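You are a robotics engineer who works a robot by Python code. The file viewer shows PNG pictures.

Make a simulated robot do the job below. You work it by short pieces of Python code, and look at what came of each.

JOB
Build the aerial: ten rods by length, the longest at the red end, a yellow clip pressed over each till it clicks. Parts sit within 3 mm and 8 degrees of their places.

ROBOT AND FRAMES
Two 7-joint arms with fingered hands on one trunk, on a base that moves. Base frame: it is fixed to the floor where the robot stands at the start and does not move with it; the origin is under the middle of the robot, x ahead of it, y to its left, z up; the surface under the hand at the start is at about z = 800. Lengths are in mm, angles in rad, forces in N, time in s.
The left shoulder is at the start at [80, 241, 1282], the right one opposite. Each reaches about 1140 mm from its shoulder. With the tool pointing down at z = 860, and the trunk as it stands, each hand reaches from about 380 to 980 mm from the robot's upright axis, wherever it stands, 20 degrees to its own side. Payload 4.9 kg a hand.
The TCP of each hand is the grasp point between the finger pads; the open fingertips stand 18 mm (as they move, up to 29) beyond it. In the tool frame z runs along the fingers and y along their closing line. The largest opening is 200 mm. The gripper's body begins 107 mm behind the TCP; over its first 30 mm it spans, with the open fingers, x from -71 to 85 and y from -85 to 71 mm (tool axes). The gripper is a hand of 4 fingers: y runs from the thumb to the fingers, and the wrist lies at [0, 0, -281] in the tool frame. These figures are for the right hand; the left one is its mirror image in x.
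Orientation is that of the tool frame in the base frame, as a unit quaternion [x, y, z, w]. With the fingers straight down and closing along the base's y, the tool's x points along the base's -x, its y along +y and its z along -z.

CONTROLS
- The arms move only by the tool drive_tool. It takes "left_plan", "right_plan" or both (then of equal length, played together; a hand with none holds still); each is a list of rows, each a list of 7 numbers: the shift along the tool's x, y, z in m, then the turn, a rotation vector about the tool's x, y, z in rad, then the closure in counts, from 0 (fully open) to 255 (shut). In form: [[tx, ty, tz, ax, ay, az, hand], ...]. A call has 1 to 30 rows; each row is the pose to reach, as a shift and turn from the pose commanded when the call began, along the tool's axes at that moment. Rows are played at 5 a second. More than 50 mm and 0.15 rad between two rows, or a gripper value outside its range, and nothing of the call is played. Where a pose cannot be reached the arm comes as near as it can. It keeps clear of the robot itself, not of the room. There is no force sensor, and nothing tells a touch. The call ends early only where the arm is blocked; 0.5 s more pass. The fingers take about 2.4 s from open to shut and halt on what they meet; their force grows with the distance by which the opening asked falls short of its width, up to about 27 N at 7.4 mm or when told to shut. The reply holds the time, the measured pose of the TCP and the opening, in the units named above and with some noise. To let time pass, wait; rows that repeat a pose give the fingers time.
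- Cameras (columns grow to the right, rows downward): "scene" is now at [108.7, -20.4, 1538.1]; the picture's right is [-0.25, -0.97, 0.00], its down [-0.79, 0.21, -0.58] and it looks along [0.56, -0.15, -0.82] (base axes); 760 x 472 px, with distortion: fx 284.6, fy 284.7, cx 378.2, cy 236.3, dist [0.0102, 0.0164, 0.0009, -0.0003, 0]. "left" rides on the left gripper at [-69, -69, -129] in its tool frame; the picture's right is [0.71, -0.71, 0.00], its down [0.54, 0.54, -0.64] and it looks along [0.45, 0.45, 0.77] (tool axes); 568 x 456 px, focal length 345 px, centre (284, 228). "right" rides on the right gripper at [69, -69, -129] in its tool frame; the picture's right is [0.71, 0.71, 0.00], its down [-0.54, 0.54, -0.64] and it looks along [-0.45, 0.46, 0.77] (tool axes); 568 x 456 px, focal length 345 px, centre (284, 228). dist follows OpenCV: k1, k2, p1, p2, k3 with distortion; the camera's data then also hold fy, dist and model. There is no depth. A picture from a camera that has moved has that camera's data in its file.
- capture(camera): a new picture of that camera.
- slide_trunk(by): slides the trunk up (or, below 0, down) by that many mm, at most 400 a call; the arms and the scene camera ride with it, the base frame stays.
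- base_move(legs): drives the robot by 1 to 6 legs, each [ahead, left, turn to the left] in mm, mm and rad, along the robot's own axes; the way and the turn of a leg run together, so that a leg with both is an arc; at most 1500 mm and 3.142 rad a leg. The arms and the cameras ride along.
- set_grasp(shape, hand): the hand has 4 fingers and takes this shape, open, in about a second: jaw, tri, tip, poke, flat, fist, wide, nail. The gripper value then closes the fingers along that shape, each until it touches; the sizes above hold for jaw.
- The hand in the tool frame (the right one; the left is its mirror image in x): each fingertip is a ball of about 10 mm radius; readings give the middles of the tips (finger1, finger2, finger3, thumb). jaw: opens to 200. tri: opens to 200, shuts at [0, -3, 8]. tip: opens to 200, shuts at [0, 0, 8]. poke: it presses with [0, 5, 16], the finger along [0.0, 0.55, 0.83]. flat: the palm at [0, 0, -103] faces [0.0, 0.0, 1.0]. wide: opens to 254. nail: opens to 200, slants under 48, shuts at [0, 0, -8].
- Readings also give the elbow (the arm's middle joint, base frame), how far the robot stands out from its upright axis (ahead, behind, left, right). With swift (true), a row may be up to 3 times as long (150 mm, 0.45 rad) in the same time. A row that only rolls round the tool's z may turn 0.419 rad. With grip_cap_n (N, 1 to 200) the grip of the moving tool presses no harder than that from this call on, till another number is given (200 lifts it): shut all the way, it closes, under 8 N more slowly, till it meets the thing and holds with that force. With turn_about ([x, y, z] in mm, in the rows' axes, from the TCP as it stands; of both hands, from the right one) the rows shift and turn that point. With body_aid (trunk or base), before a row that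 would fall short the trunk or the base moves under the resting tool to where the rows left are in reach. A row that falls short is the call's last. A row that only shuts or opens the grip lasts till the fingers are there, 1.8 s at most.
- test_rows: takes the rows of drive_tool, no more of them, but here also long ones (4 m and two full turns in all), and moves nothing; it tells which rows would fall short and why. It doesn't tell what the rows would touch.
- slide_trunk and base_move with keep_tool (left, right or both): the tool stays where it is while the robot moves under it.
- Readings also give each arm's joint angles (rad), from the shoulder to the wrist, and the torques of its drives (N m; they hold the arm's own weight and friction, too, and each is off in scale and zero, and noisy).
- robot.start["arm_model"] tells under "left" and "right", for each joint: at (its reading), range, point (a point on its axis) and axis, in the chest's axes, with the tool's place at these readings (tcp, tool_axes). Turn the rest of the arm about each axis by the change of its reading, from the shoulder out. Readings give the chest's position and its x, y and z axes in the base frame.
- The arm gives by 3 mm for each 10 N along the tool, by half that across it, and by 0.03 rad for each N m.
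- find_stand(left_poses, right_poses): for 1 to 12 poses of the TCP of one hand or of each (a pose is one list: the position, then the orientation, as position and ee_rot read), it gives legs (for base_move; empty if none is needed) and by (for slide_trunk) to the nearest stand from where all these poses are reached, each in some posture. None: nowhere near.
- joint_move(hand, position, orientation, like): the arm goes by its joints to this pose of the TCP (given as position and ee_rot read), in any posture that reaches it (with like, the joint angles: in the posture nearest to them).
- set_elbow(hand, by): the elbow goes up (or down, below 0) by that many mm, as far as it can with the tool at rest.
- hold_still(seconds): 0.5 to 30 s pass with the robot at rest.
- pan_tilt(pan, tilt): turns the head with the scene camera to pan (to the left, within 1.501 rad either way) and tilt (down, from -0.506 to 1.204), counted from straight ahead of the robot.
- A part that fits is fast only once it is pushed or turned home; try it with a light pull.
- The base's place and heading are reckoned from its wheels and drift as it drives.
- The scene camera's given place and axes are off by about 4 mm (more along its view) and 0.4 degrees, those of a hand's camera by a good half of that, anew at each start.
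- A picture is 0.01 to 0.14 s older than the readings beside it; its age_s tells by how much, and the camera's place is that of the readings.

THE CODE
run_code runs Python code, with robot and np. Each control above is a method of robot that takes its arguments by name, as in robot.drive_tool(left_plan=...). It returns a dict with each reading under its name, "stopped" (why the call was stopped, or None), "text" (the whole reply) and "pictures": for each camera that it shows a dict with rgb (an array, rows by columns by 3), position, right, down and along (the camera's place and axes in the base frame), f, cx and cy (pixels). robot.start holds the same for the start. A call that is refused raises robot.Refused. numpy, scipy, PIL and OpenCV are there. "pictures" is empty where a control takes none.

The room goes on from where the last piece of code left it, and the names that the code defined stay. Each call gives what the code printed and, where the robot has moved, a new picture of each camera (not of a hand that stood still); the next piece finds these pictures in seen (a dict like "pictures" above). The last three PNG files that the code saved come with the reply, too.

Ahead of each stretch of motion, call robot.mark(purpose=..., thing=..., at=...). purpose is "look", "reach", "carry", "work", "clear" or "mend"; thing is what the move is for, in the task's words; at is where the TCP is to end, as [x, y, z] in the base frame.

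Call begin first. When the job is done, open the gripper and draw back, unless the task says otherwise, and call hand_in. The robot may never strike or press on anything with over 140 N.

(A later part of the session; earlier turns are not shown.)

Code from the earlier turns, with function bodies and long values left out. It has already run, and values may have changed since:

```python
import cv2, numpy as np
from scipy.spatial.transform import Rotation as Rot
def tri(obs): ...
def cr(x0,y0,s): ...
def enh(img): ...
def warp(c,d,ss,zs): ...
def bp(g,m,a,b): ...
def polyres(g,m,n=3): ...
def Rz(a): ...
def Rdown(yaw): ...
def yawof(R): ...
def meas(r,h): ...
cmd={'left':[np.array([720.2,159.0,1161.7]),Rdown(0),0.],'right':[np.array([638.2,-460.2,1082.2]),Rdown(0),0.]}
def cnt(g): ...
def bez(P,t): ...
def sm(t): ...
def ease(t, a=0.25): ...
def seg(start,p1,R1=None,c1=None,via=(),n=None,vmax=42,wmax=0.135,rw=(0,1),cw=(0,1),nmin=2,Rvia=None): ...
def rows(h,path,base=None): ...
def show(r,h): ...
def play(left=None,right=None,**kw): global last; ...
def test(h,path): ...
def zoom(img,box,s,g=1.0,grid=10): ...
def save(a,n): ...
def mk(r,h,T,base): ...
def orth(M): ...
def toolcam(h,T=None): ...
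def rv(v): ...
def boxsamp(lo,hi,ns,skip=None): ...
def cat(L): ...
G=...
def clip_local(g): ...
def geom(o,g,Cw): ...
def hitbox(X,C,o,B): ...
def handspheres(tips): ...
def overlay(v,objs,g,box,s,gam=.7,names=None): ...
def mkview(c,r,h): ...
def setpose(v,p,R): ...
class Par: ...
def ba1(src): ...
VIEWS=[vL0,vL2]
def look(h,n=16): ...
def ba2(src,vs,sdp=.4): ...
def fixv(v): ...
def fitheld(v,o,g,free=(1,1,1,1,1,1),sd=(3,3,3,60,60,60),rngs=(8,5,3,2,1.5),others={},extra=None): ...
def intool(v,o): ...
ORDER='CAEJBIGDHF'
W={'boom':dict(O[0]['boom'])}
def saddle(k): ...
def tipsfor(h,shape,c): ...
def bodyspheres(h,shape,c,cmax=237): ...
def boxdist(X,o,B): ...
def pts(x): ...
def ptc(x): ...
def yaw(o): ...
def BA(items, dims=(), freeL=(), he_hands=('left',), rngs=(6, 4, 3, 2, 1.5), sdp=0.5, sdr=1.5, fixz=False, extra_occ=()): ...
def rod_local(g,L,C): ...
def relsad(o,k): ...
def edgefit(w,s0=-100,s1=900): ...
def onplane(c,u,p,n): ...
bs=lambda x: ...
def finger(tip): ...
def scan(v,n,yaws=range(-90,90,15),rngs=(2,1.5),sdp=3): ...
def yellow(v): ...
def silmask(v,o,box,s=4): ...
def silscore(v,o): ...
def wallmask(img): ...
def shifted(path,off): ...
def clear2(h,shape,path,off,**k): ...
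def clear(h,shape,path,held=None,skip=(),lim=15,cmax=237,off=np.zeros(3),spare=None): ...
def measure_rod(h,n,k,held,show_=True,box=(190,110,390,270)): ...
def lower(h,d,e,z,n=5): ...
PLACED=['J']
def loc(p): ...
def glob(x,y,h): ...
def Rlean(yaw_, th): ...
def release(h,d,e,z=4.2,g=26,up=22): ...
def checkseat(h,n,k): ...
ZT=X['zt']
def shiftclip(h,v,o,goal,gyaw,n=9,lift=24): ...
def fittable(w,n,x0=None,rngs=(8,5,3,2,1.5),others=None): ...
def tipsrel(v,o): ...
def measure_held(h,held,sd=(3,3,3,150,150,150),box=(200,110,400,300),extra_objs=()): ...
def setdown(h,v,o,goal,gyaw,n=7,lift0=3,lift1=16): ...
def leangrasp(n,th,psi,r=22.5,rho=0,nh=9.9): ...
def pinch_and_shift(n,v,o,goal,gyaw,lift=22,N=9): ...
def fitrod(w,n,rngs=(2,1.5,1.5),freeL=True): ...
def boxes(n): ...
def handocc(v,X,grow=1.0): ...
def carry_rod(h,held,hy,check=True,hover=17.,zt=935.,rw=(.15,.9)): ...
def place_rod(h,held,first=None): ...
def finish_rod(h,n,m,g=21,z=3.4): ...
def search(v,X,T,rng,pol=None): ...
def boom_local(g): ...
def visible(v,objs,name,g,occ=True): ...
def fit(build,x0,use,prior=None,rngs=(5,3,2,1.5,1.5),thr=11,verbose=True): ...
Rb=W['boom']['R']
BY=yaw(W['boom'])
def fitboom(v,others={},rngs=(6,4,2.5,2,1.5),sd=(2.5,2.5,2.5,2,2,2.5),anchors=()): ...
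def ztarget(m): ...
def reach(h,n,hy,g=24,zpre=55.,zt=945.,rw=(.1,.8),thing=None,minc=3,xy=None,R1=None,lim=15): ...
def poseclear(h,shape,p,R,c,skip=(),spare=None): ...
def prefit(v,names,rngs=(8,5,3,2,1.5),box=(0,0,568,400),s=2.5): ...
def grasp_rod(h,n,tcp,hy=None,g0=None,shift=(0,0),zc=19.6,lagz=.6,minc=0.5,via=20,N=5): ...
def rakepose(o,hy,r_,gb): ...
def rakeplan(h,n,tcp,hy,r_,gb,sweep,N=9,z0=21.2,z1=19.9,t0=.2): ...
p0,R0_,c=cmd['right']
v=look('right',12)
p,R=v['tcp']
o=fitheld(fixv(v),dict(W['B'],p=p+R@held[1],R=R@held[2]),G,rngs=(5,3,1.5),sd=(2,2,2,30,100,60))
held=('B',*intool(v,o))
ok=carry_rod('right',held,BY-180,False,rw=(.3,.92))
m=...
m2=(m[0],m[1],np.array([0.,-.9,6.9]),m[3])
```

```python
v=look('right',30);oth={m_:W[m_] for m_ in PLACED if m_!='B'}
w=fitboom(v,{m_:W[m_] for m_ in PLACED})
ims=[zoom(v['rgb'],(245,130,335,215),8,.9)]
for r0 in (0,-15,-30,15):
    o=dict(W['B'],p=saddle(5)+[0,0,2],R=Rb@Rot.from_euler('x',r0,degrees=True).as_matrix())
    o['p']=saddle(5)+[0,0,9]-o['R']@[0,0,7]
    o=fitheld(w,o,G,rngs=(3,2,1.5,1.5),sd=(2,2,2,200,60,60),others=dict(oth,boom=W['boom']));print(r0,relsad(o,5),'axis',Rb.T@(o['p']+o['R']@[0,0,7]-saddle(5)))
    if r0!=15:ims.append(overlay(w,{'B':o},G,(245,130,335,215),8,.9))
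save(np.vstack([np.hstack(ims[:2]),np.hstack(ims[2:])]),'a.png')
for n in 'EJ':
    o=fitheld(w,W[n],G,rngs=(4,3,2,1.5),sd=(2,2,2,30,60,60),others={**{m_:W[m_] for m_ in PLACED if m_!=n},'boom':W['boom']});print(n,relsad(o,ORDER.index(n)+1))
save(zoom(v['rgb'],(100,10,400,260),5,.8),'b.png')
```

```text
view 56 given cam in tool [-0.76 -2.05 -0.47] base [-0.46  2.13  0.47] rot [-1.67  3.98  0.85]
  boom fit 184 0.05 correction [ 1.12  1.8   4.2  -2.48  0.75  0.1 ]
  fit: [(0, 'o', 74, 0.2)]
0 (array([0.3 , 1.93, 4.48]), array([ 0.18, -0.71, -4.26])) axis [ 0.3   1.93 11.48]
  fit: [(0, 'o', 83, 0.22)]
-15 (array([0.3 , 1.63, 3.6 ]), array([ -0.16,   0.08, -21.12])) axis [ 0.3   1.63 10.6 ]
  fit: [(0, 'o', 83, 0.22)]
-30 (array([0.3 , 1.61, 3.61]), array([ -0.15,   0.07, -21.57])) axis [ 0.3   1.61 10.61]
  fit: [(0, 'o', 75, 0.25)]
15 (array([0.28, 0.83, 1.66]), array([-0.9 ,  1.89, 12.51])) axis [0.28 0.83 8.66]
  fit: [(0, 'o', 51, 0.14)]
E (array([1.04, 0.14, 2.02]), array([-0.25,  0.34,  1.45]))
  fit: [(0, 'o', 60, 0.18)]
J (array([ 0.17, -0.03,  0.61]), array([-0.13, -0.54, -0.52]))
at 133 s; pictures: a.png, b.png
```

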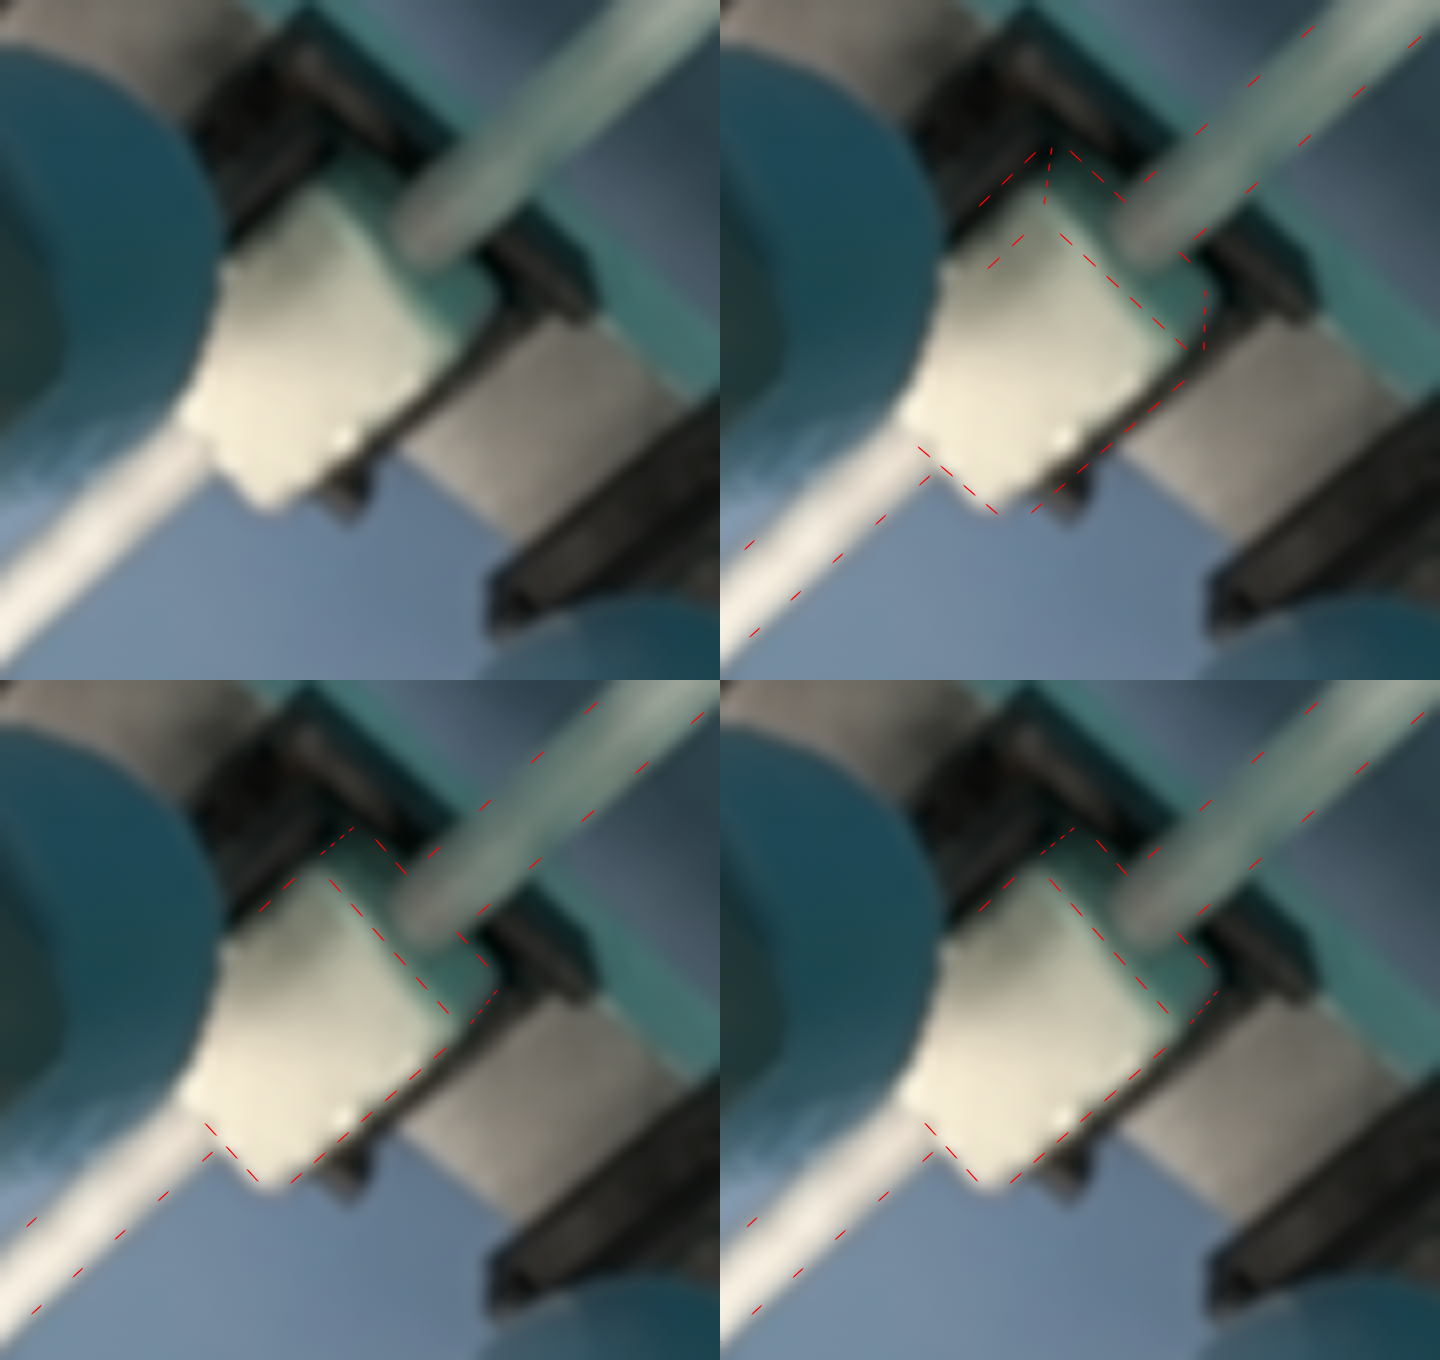

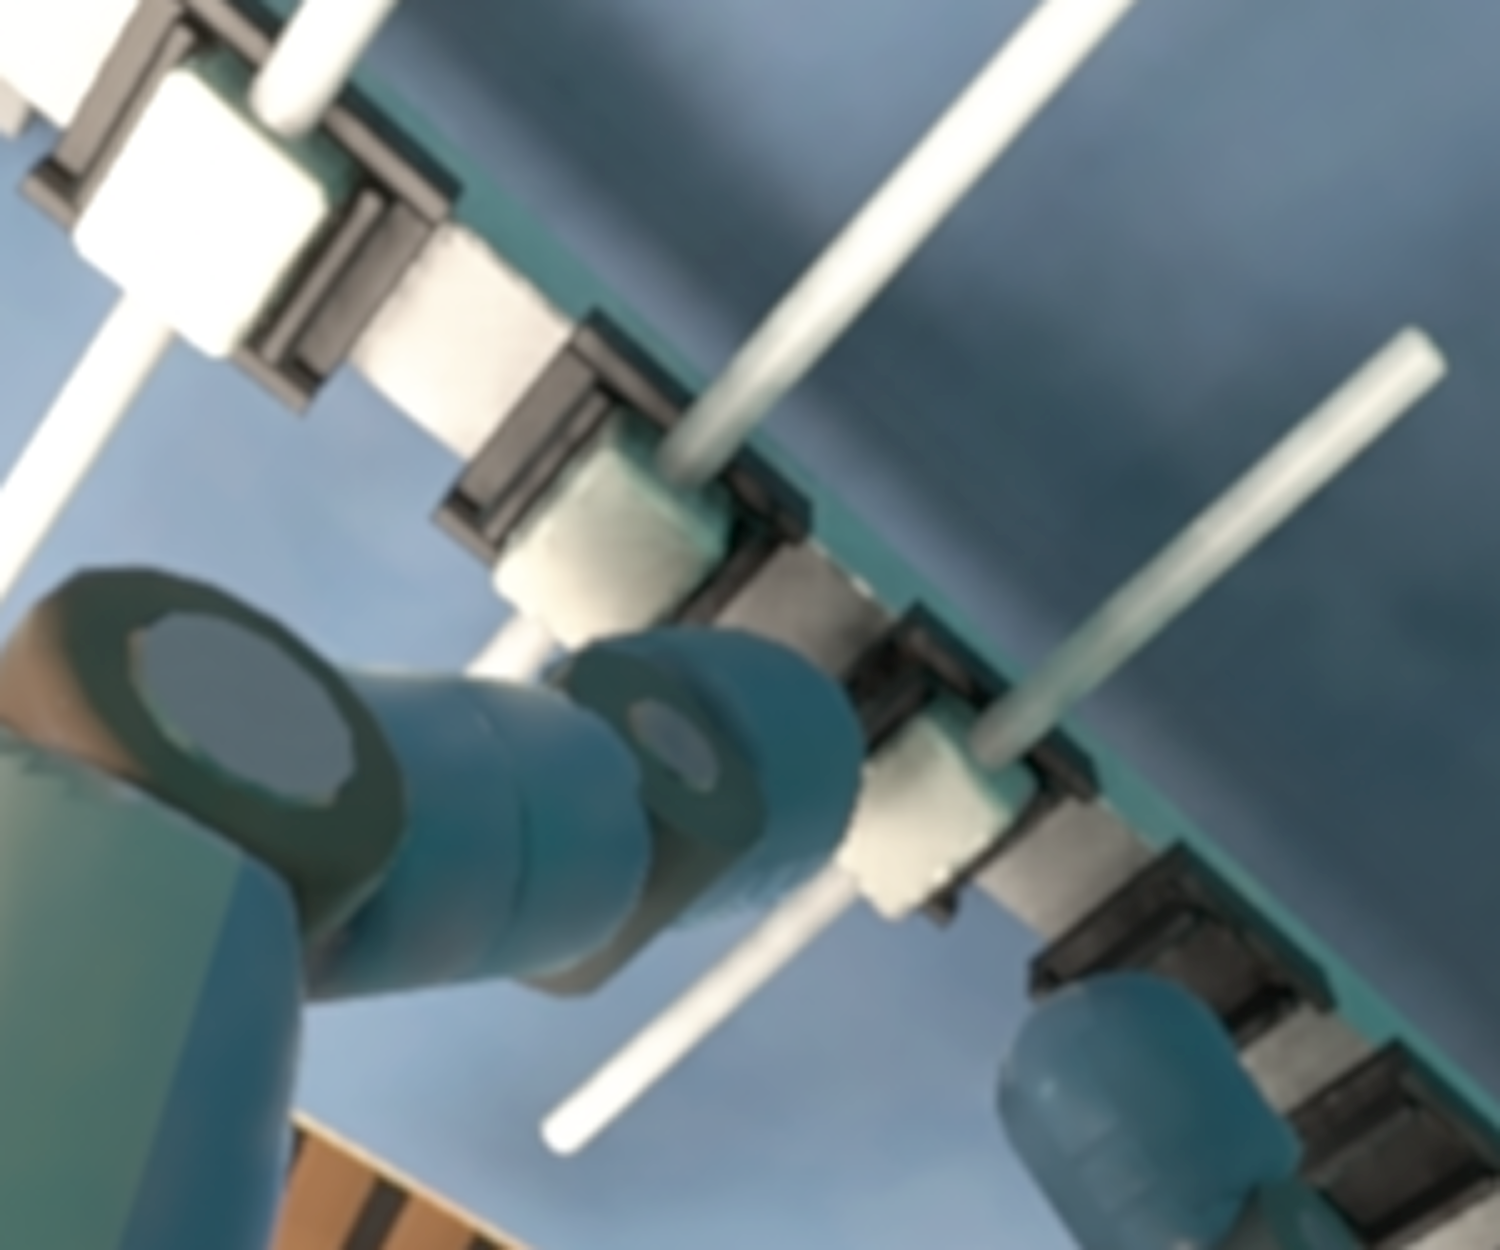

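```python
p0,R0_,c=cmd['right'];cur=Rb.T@(w['tcp'][0]-saddle(5));print(cur)
def at(x,y,z):return p0+Rb@(np.array([x,y,z])-cur)
path=[[at(0,4,40.5),R0_,cnt(14)],[at(0,8.3,39.5),R0_,cnt(2)],[at(0,8.3,37),R0_,cnt(2)],[at(0,7.3,34.5),R0_,cnt(2)],[at(0,6.2,32),R0_,cnt(2)],[at(0,5.5,29.5),R0_,cnt(2)],[at(0,5.5,29),R0_,cnt(2)]]
robot.mark(purpose='mend',thing='rod (129 mm), pressed into its saddle',at=list(map(float,path[-1][0])))
r=play(right=path,grip_cap_n=200)
v=look('right',16);w=fitboom(v,{m_:W[m_] for m_ in PLACED});print('tcp rel',Rb.T@(w['tcp'][0]-saddle(5)))
o=fitheld(w,W['B'],G,rngs=(3,2,1.5,1.5),sd=(2,2,2,200,60,60),others=dict(oth,boom=W['boom']));print(relsad(o,5))
save(overlay(w,{'B':o,'boom':W['boom']},G,(200,100,420,290),5,.8),'a.png')
```

```text
[ 0.11 -0.75 40.79]
right t 135.1 stop None pos [653.6 118.5 895.4] res [-2.3  -0.81  5.43] rot res(mrad) [-2.    0.14 -0.79] gap 3.5 cnt 252.4
  tips [[139.9, 0.3, -9.2], [0.0, 10.1, 7.4], [-142.8, 0.1, -9.1], [-0.2, -6.8, 5.9]] q [0.161, 1.215, -1.396, 1.517, 1.201, -1.716, 3.011] tau [-5.61, 28.03, 13.71, 2.23, 0.08, 1.23, -0.04] chest [3.3, 2.3, 1281.8]
view 57 given cam in tool [-0.64 -1.5  -0.03] base [-0.42  1.57  0.03] rot [-1.51  2.5   0.31]
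  boom fit 195 0.07 correction [ 2.26  1.05  3.58 -1.6   0.53  1.32]
tcp rel [ 0.45  3.48 32.27]
  fit: [(0, 'o', 54, 0.09)]
(array([0.31, 0.51, 0.47]), array([-1.58,  2.93,  0.63]))
at 135 s; pictures: scene, right, a.png
```

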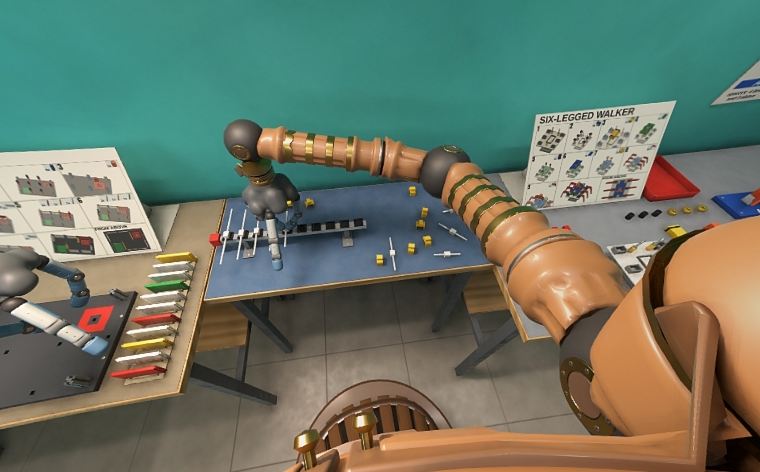

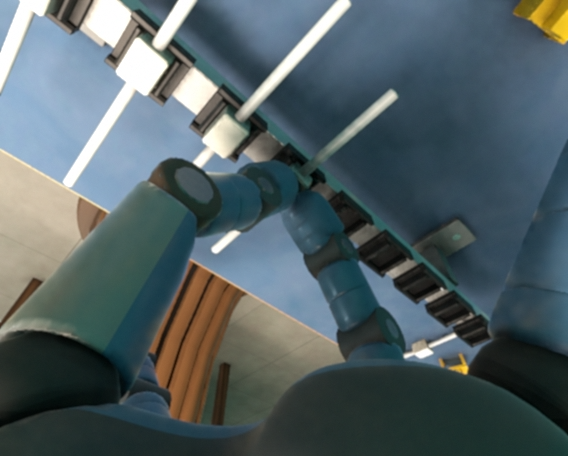

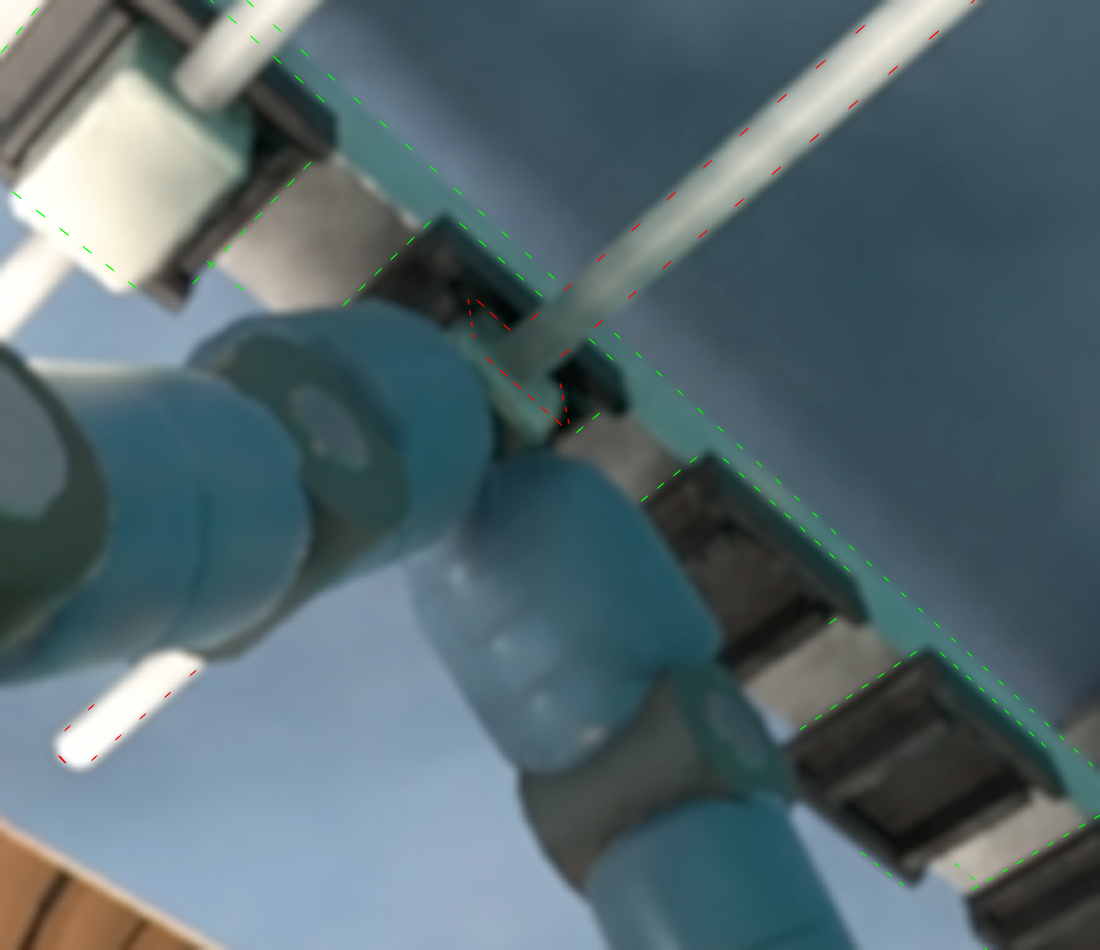

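```python
p0,R0_,c=cmd['right'];q=p0+Rb@[0,-3,0]
path=[[p0+[0,0,5],R0_,c],[q+[0,0,11],R0_,cnt(16)],[q+[0,0,16],R0_,cnt(34)]]
robot.mark(purpose='clear',thing='rod (129 mm)',at=list(map(float,path[-1][0])))
r=play(right=path,grip_cap_n=200)
def seatcheck(h,n,box=(245,120,335,205)):
    k=ORDER.index(n)+1;v=look(h,24);oth={m_:W[m_] for m_ in PLACED if m_!=n}
    w=fitboom(v,{m_:W[m_] for m_ in PLACED});ims=[zoom(v['rgb'],box,8,.9)]
    for r0 in (0,-15,15):
        o=dict(W[n],R=Rb@Rot.from_euler('x',r0,degrees=True).as_matrix());o['p']=saddle(k)+[0,0,8]-o['R']@[0,0,7]
        o=fitheld(w,o,G,rngs=(3,2,1.5,1.5),sd=(2,2,2,200,60,60),others=dict(oth,boom=W['boom']));print(r0,relsad(o,k))
        ims.append(overlay(w,{n:o},G,box,8,.9))
    save(np.vstack([np.hstack(ims[:2]),np.hstack(ims[2:])]),'a.png');return w
w=seatcheck('right','B')
```

```text
right t 136.2 stop None pos [654.3 118.  906.3] res [-1.23  1.67  0.33] rot res(mrad) [ 0.    0.   -0.79] gap 32.8 cnt 211.6
  tips [[145.4, -0.5, -14.3], [0.3, 26.2, 7.6], [-142.8, 0.1, -9.1], [-0.8, -26.8, 8.2]] q [0.164, 1.223, -1.381, 1.531, 1.21, -1.733, 3.016] tau [-3.39, 32.11, 16.36, 3.7, 0.05, -0.17, 0.1] chest [4.9, 2.7, 1281.9]
view 58 given cam in tool [-1.14 -0.88 -0.8 ] base [-1.    1.03  0.8 ] rot [-0.84  2.1   3.39]
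  boom fit 199 0.09 correction [ 1.15  1.31  4.99 -1.97  0.59  2.39]
  fit: [(0, 'o', 86, 0.26)]
0 (array([0.2 , 0.34, 3.38]), array([ -2.22,   0.65, -11.81]))
  fit: [(0, 'o', 89, 0.28)]
-15 (array([0.21, 0.69, 4.29]), array([ -1.86,  -0.2 , -30.03]))
  fit: [(0, 'o', 60, 0.4)]
15 (array([0.01, 0.71, 1.23]), array([-1.3 ,  2.59, 12.09]))
at 136 s; pictures: scene, right, a.png
```

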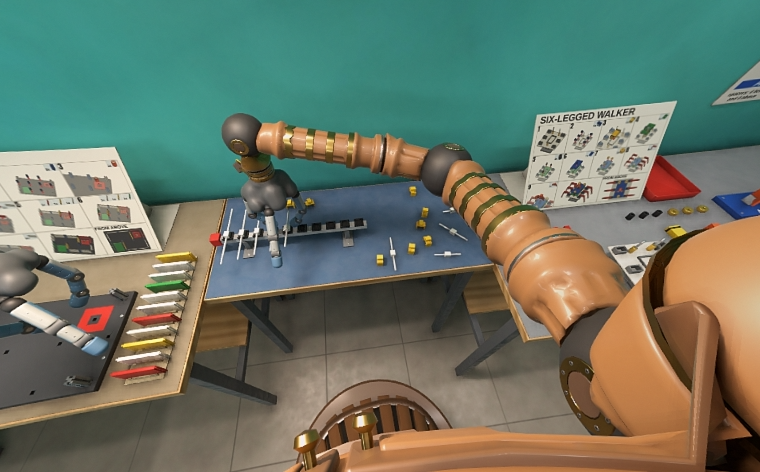

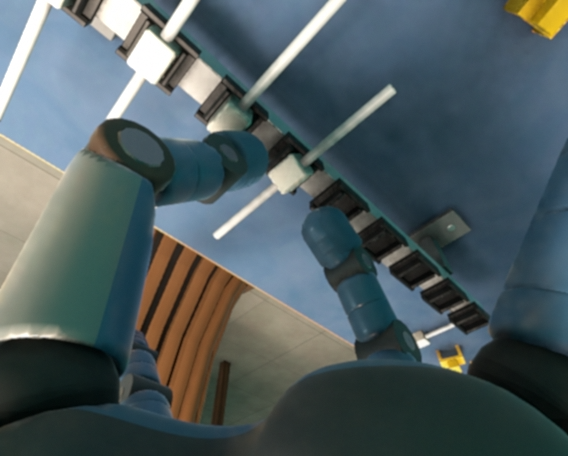

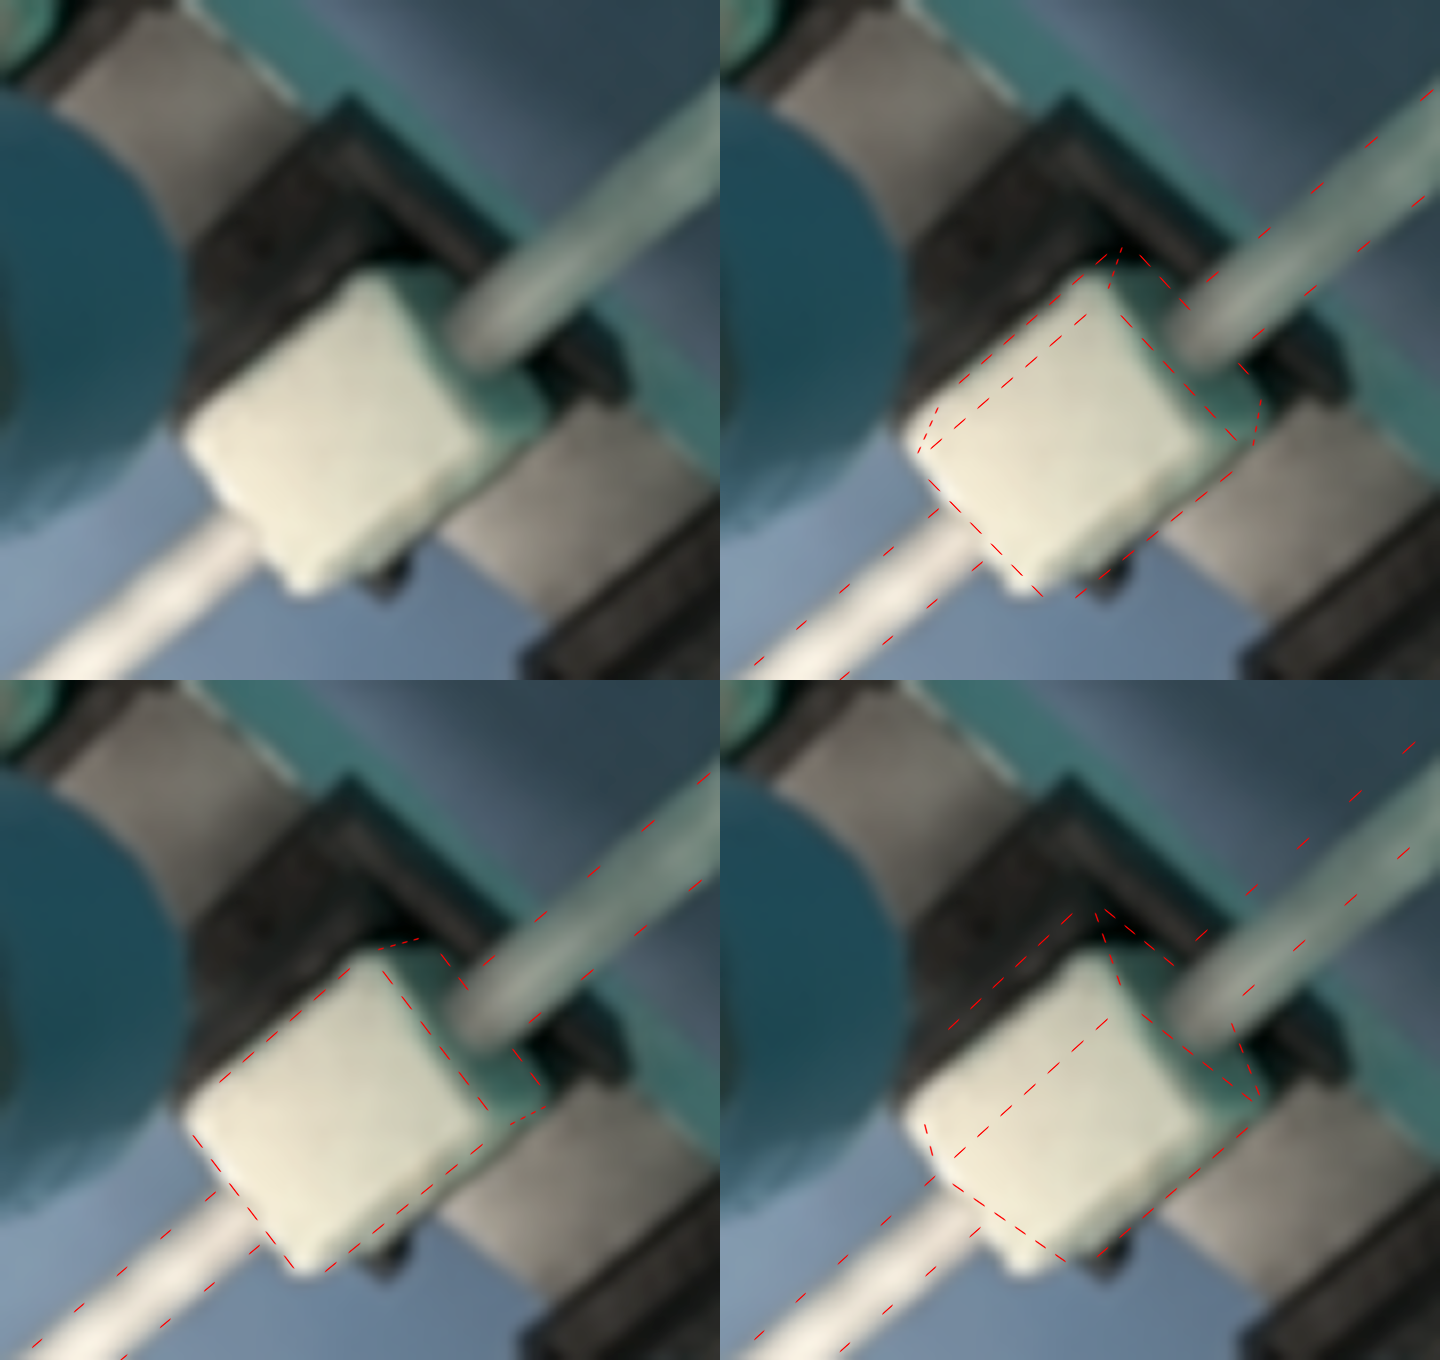

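```python
box=(255,135,325,205);ims=[]
for r0,hv in ((-38,6.),(-42,6.),(-38,7.),(-42,7.)):
    G2=dict(G,hv=hv)
    o=dict(W['B'],R=Rb@Rot.from_euler('x',r0,degrees=True).as_matrix());o['p']=saddle(5)+[0,0,10.5]-o['R']@[0,0,7]
    o=fitheld(w,o,G2,rngs=(2,1.5,1.2,1.2),sd=(2,2,2,200,60,60),others=dict(oth,boom=W['boom']));print(r0,hv,relsad(o,5))
    ims.append(overlay(w,{'B':o},G2,box,10,1.2))
save(np.vstack([np.hstack(ims[:2]),np.hstack(ims[2:])]),'a.png')
save(np.hstack([zoom(VIEWS[46]['rgb'],(0,0,70,90),10,.6),zoom(VIEWS[58]['rgb'],(110,0,200,90),10,.6)]),'b.png')
```

```text
fit: [(0, 'o', 99, 0.23)]
-38 6.0 (array([0.22, 0.7 , 4.42]), array([ -1.83,  -0.3 , -39.01]))
  fit: [(0, 'o', 99, 0.27)]
-42 6.0 (array([0.22, 0.7 , 4.41]), array([ -1.83,  -0.3 , -39.06]))
  fit: [(0, 'o', 97, 0.27)]
-38 7.0 (array([0.22, 0.64, 4.27]), array([ -1.88,  -0.17, -36.75]))
  fit: [(0, 'o', 97, 0.29)]
-42 7.0 (array([0.22, 0.64, 4.27]), array([ -1.88,  -0.17, -36.86]))
at 136 s; pictures: a.png, b.png
```

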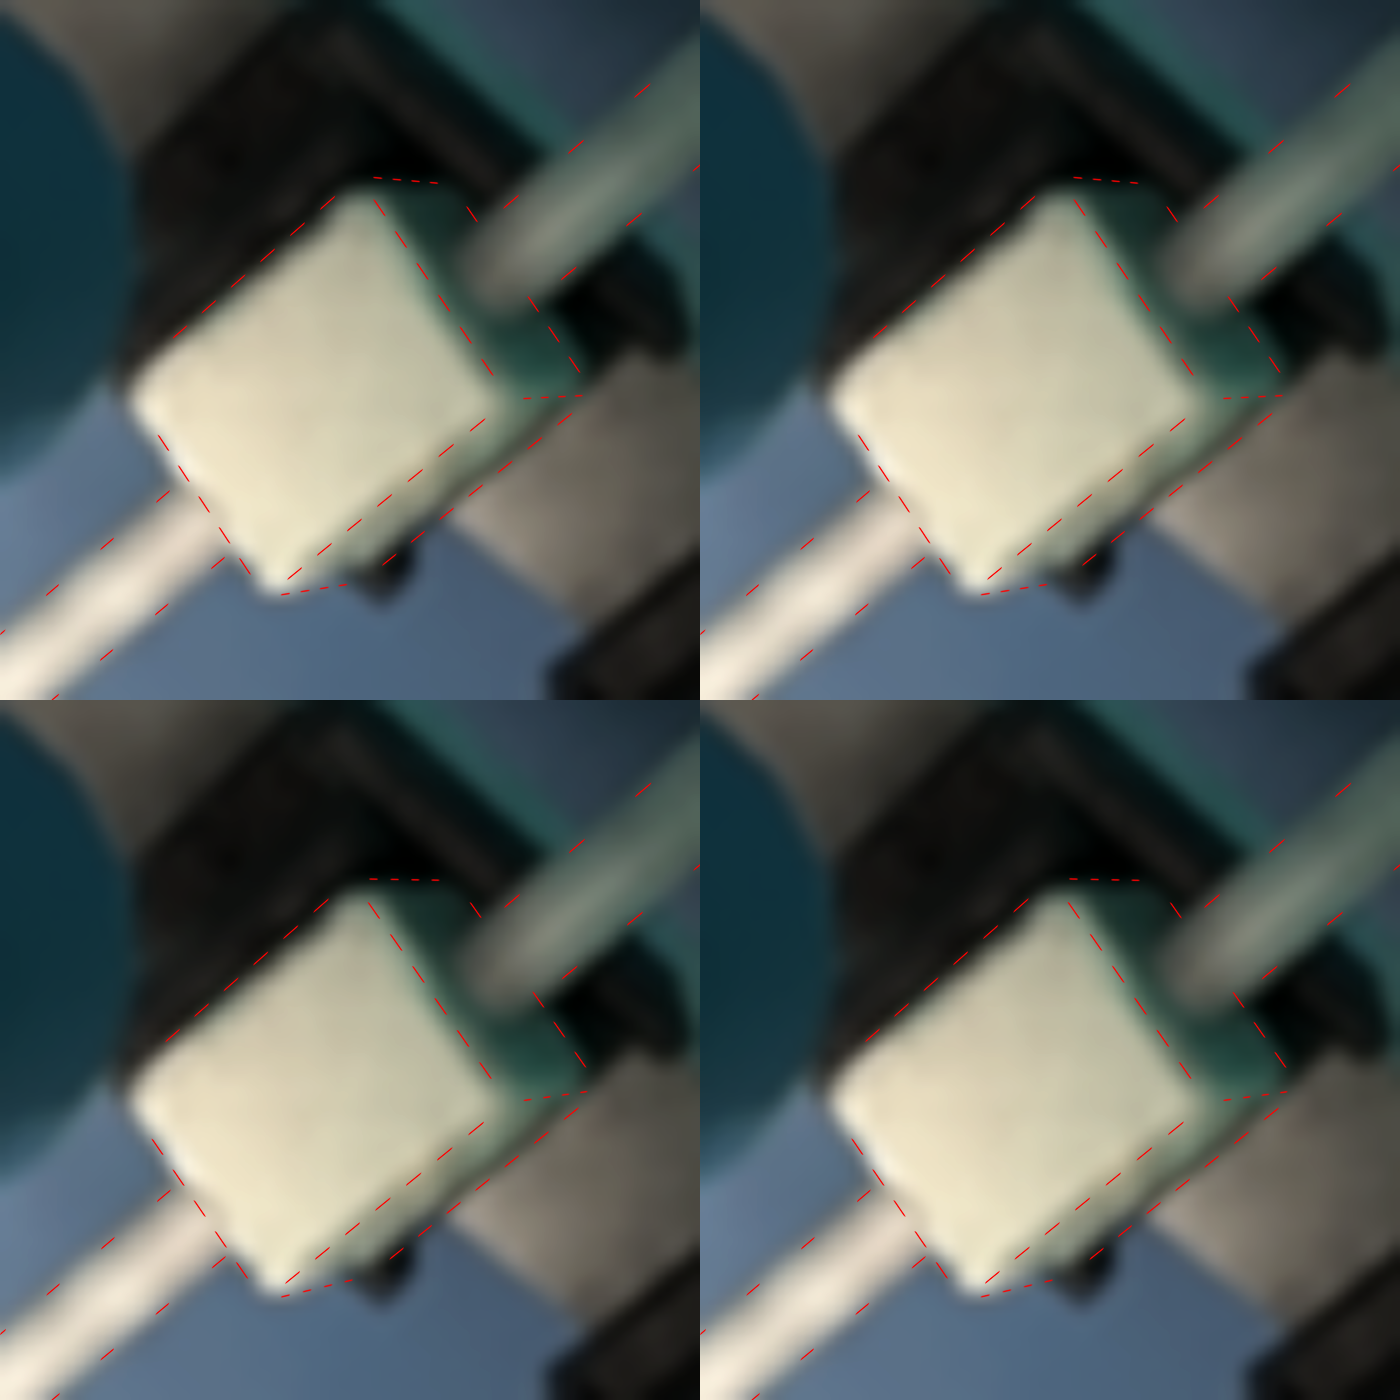

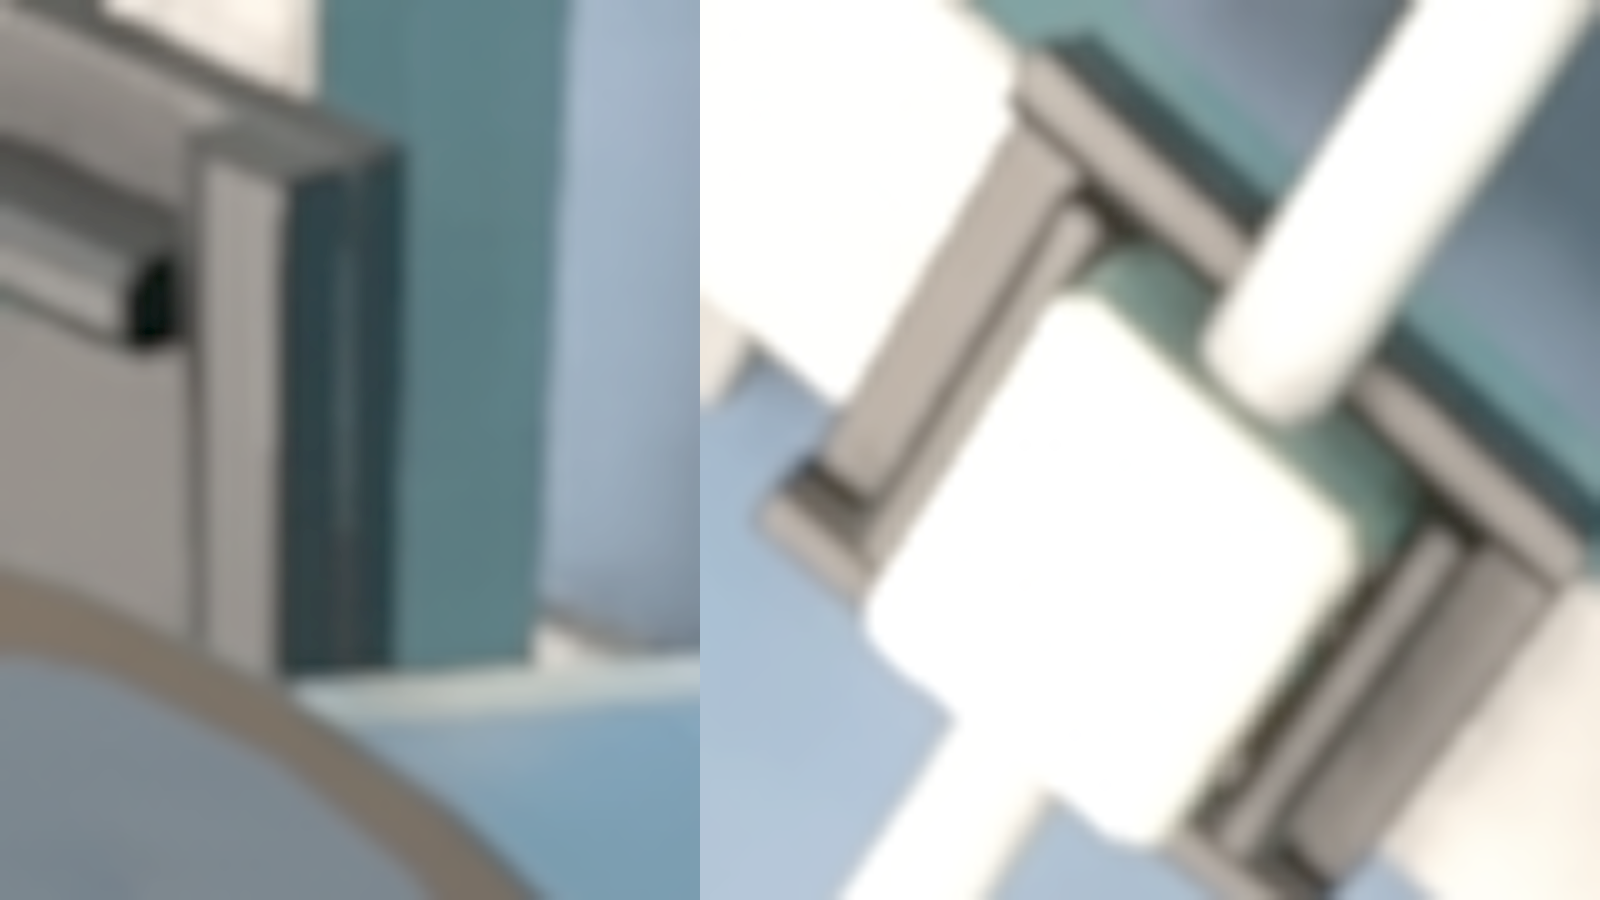

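```python
for i,pos,yw in ((46,(805.42,-68.87),-112.6),(48,(766.19,-51.49),-113.7),(50,(766.56,-50.99),-113.7),(40,(692.26,-204.35),146.26)):
    n='B' if i!=40 else 'C'
    o=dict(W[n],p=np.r_[pos,ZT],R=Rz(yw))
    _=BA([(VIEWS[i],{n:o})],dims=('hx','hy','hv'),he_hands=(),rngs=(5,3,2,1.5,1.2))
save(np.hstack([zoom(VIEWS[46]['rgb'],(325,180,380,235),9,1),zoom(VIEWS[50]['rgb'],(260,165,315,220),9,1),zoom(VIEWS[40]['rgb'],(222,193,277,248),9,1)]),'a.png')
```

```text
fit: [(0, 'B', 101, 0.08)]
   hx [8.83] +- [0.21]
   hy [7.2] +- [0.2]
   hv [5.91] +- [0.3]
   zt [797.53] +- [0.65]
   B461 [ 805.43  -68.85 -112.59] +- [0.63 0.61 0.13]
   v0 [ 0.   -0.    0.09  0.28 -0.15 -0.  ] +- [0.5  0.5  0.49 1.47 1.49 1.5 ]
  fit: [(0, 'B', 94, 0.08)]
   hx [8.96] +- [0.17]
   hy [7.08] +- [0.15]
   hv [5.79] +- [0.3]
   zt [798.16] +- [0.57]
   B465 [ 766.19  -51.48 -113.66] +- [0.57 0.55 0.11]
   v0 [ 0.   -0.    0.08  0.09 -0.04  0.  ] +- [0.5  0.5  0.49 1.45 1.48 1.5 ]
  fit: [(0, 'B', 95, 0.08)]
   hx [8.91] +- [0.16]
   hy [7.08] +- [0.15]
   hv [5.79] +- [0.31]
   zt [798.82] +- [0.56]
   B66 [ 766.55  -51.02 -113.67] +- [0.57 0.55 0.11]
   v0 [ 0.    0.    0.06  0.21 -0.09  0.  ] +- [0.5  0.5  0.49 1.44 1.48 1.5 ]
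  fit: [(0, 'C', 87, 0.13)]
   hx [8.95] +- [0.18]
   hy [7.05] +- [0.17]
   hv [6.12] +- [0.28]
   zt [797.41] +- [0.57]
   C117 [ 692.28 -204.35  146.27] +- [0.56 0.57 0.11]
   v0 [ 0.   -0.    0.1   0.07 -0.02 -0.  ] +- [0.5  0.5  0.49 1.5  1.5  1.5 ]
at 136 s; pictures: a.png
```

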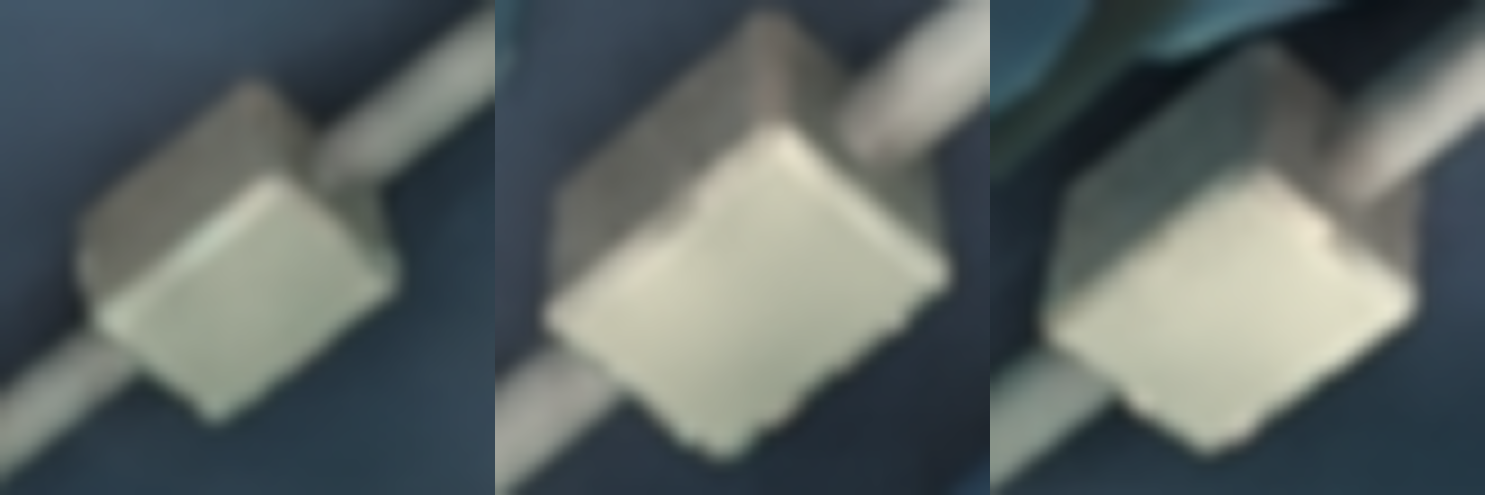

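```python
o=dict(W['B'],R=Rb@Rot.from_euler('ZYX',[-1.85,0,-38],degrees=True).as_matrix());o['p']=saddle(5)+Rb@[0.1,.2,10.2]-o['R']@[0,0,7];W['B']=o
p0,R0_,c=cmd['right'];off=p0-w['tcp'][0];print(off)
def Rroll(R,a):return Rb@Rot.from_euler('x',a,degrees=True).as_matrix()@Rb.T@R
piv=saddle(5)+Rb@[-28,1.0,10.2];R1=Rroll(R0_,-8);tg=piv-R1@[0,0,8]+off-[0,0,1.]
path=seg(cmd['right'],tg,R1,cnt(14),via=[np.r_[tg[:2],p0[2]+2],np.r_[tg[:2],p0[2]-2]],n=7,cw=(0,.45),rw=(0,.6))
c1=clear('right','tip',path,off=off)
R2=Rroll(R0_,31);print(poseclear('right','tip',piv-[0,0,3]-R2@[0,0,8],R2,cnt(14),skip=('B',)))
t=robot.test_rows(right_plan=rows('right',[path[-1],[piv-R2@[0,0,8]+off,R2,cnt(14)]]));print(t['text'][:200])
if c1>1.5 and 'every row' in t['text']:
    robot.mark(purpose='mend',thing='rod (129 mm), rolled in its saddle',at=list(map(float,tg-off)))
    r=play(right=path,grip_cap_n=200)
    v=look('right',20);w=fitboom(v,{m_:W[m_] for m_ in PLACED})
    o=fitheld(w,W['B'],G,rngs=(3,2,1.5,1.2),sd=(2,2,2,200,60,60),others=dict(oth,boom=W['boom']));print(relsad(o,5))
    for i in (1,3):print('ball',Rb.T@(w['tcp'][0]+w['tcp'][1]@v['tips'][i]-saddle(5)))
    save(overlay(w,{'B':o,'boom':W['boom']},G,(220,90,440,280),6,.8),'a.png')
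```

```text
[ 0.08 -2.98 -5.32]
right rows 7 clearance {'J': (2.6, 6, (0, -27, -4)), 'B': (4.5, 5, (0, -17, 8)), 'boom': (5.9, 6, (0, -17, 8))}
{'boom': 5.2}
every row is in reach
right fingertips at the last pose, as now bent (base frame): [[769.0, 87.0, 889.0], [622.0, 96.0, 859.0], [483.0, 129.0, 890.0], [629.0, 141.0, 887.0]]
right t 138.0 stop None pos [625.3 120.4 880.5] res [-2.24  1.74  1.99] rot res(mrad) [-0.73 -0.95 -1.01] gap 14.1 cnt 237.2
  tips [[145.0, 0.0, -12.9], [-0.1, 16.0, 8.7], [-144.5, 0.1, -11.5], [-0.1, -16.6, 8.4]] q [0.065, 1.089, -1.271, 1.504, 1.031, -1.937, 3.011] tau [-1.83, 32.2, 15.88, 6.22, -0.09, -0.47, 0.24] chest [5.3, 3.2, 1281.7]
view 59 given cam in tool [-0.09  0.12  0.7 ] base [-0.11 -0.21 -0.68] rot [-0.34  0.65 -0.28]
  boom fit 173 0.1 correction [2.14 1.32 2.98 0.23 0.25 1.48]
  fit: [(0, 'o', 35, 0.27)]
(array([0.11, 0.62, 3.57]), array([  0.41,  -1.74, -36.73]))
ball [-28.46 -14.87  10.39]
ball [-27.75  17.45   6.14]
at 138 s; pictures: scene, right, a.png
```

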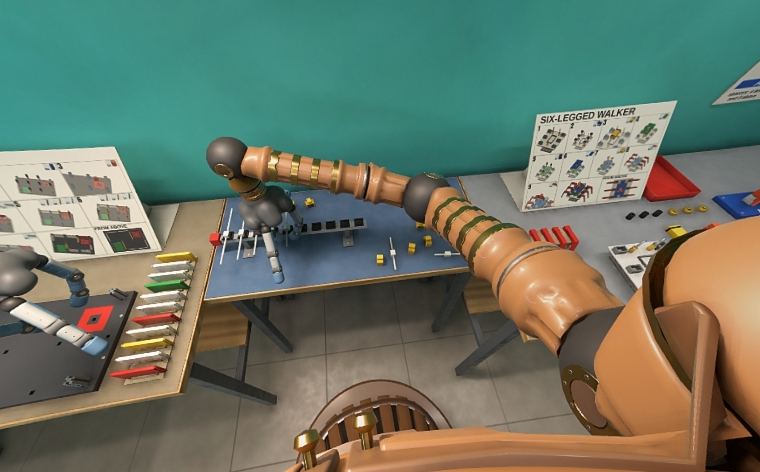

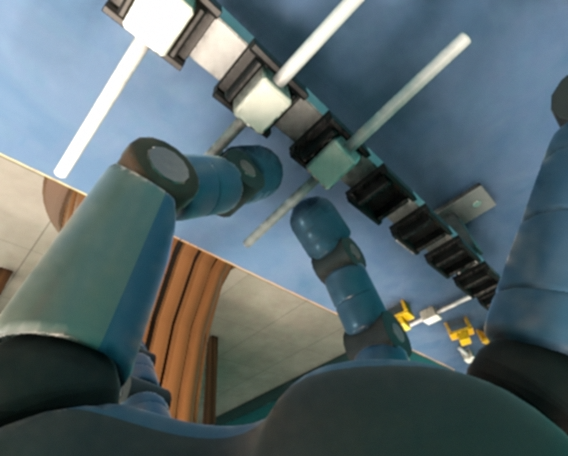

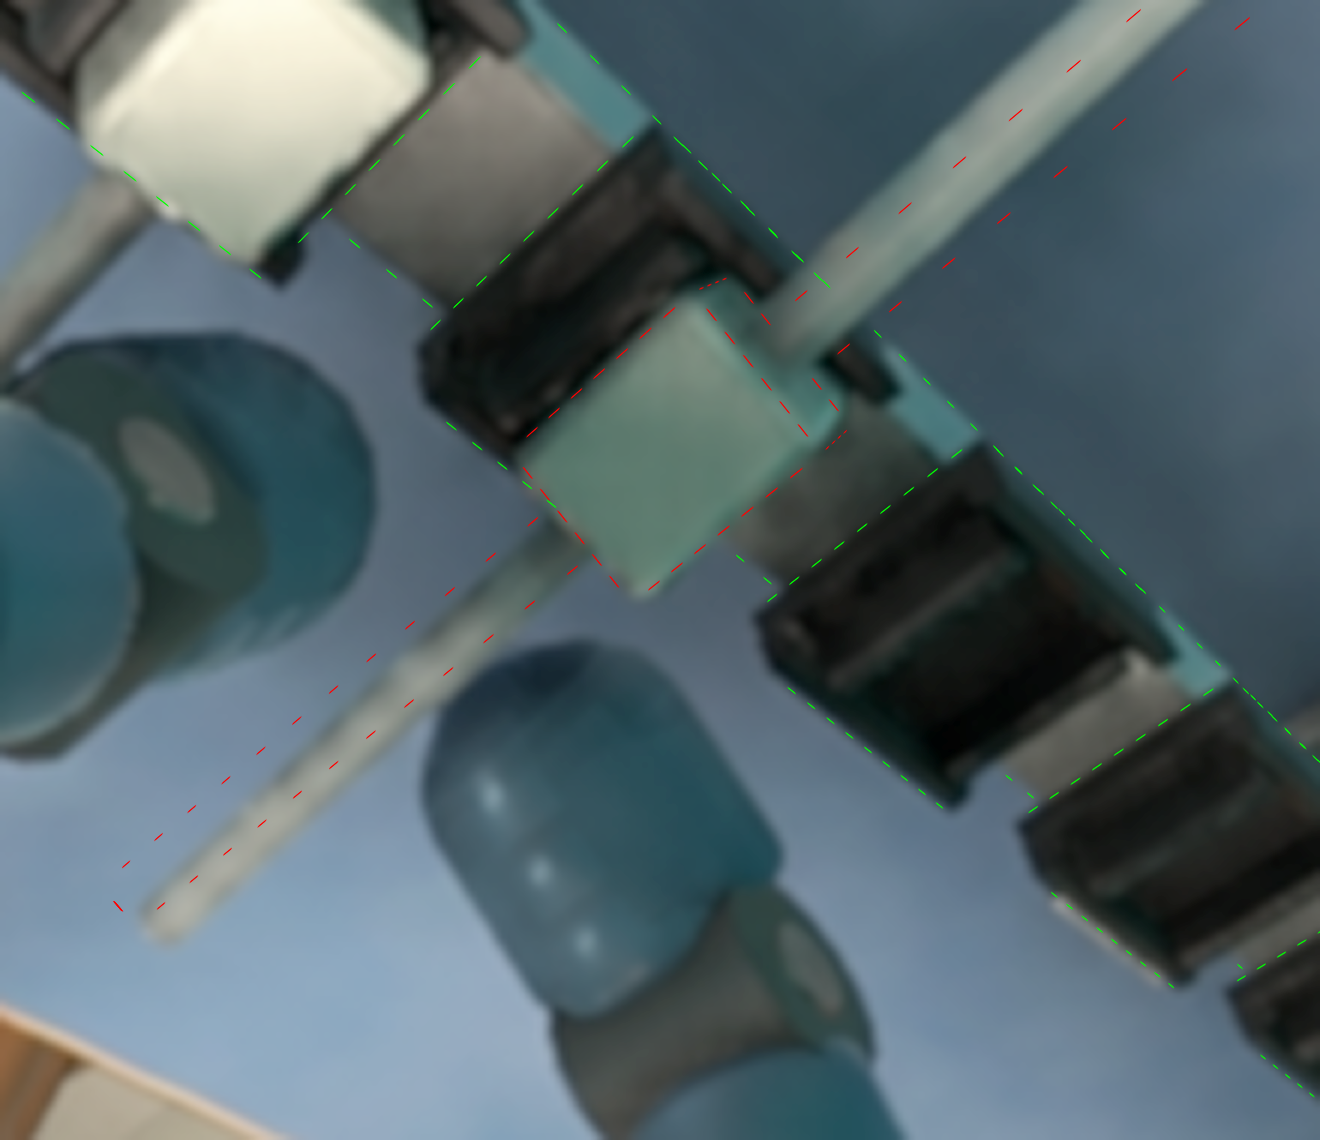

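```python
o0=dict(W['B'],R=Rb@Rot.from_euler('ZYX',[4,0,-38],degrees=True).as_matrix());o0['p']=saddle(5)+Rb@[0.1,.4,10.2]-o0['R']@[0,0,7]
o=fitheld(w,o0,G,rngs=(8,5,3,2,1.5,1.2),sd=(2,2,2,200,100,100),others=dict(oth,boom=W['boom']));print(relsad(o,5))
print('shaft at -28',Rb.T@(o['p']+o['R']@[-28,0,7]-saddle(5)))
save(overlay(w,{'B':o,'boom':W['boom']},G,(220,20,490,280),5,.8),'a.png')
w58=fitboom(VIEWS[58],{m_:W[m_] for m_ in PLACED});save(overlay(w58,{'B':o},G,(190,70,420,260),5,.8),'b.png')
for n in 'EJ':
    q=fitheld(w,W[n],G,rngs=(4,3,2,1.5),sd=(2,2,2,30,60,60),others={**{m_:W[m_] for m_ in PLACED if m_!=n},'boom':W['boom']});print(n,relsad(q,ORDER.index(n)+1))
```

```text
fit: [(0, 'o', 83, 0.12)]
(array([0.36, 0.93, 3.37]), array([  3.55,  -0.27, -34.06]))
shaft at -28 [-27.58  -0.81  10.24]
  boom fit 201 0.09 correction [ 1.15  1.31  4.98 -1.99  0.59  2.39]
  fit: [(0, 'o', 43, 0.06)]
E (array([0.06, 0.49, 1.13]), array([-0.07,  0.39,  1.4 ]))
  fit: [(0, 'o', 57, 0.21)]
J (array([-0.11,  0.22,  0.87]), array([-0.33,  0.23, -0.3 ]))
at 138 s; pictures: a.png, b.png
```

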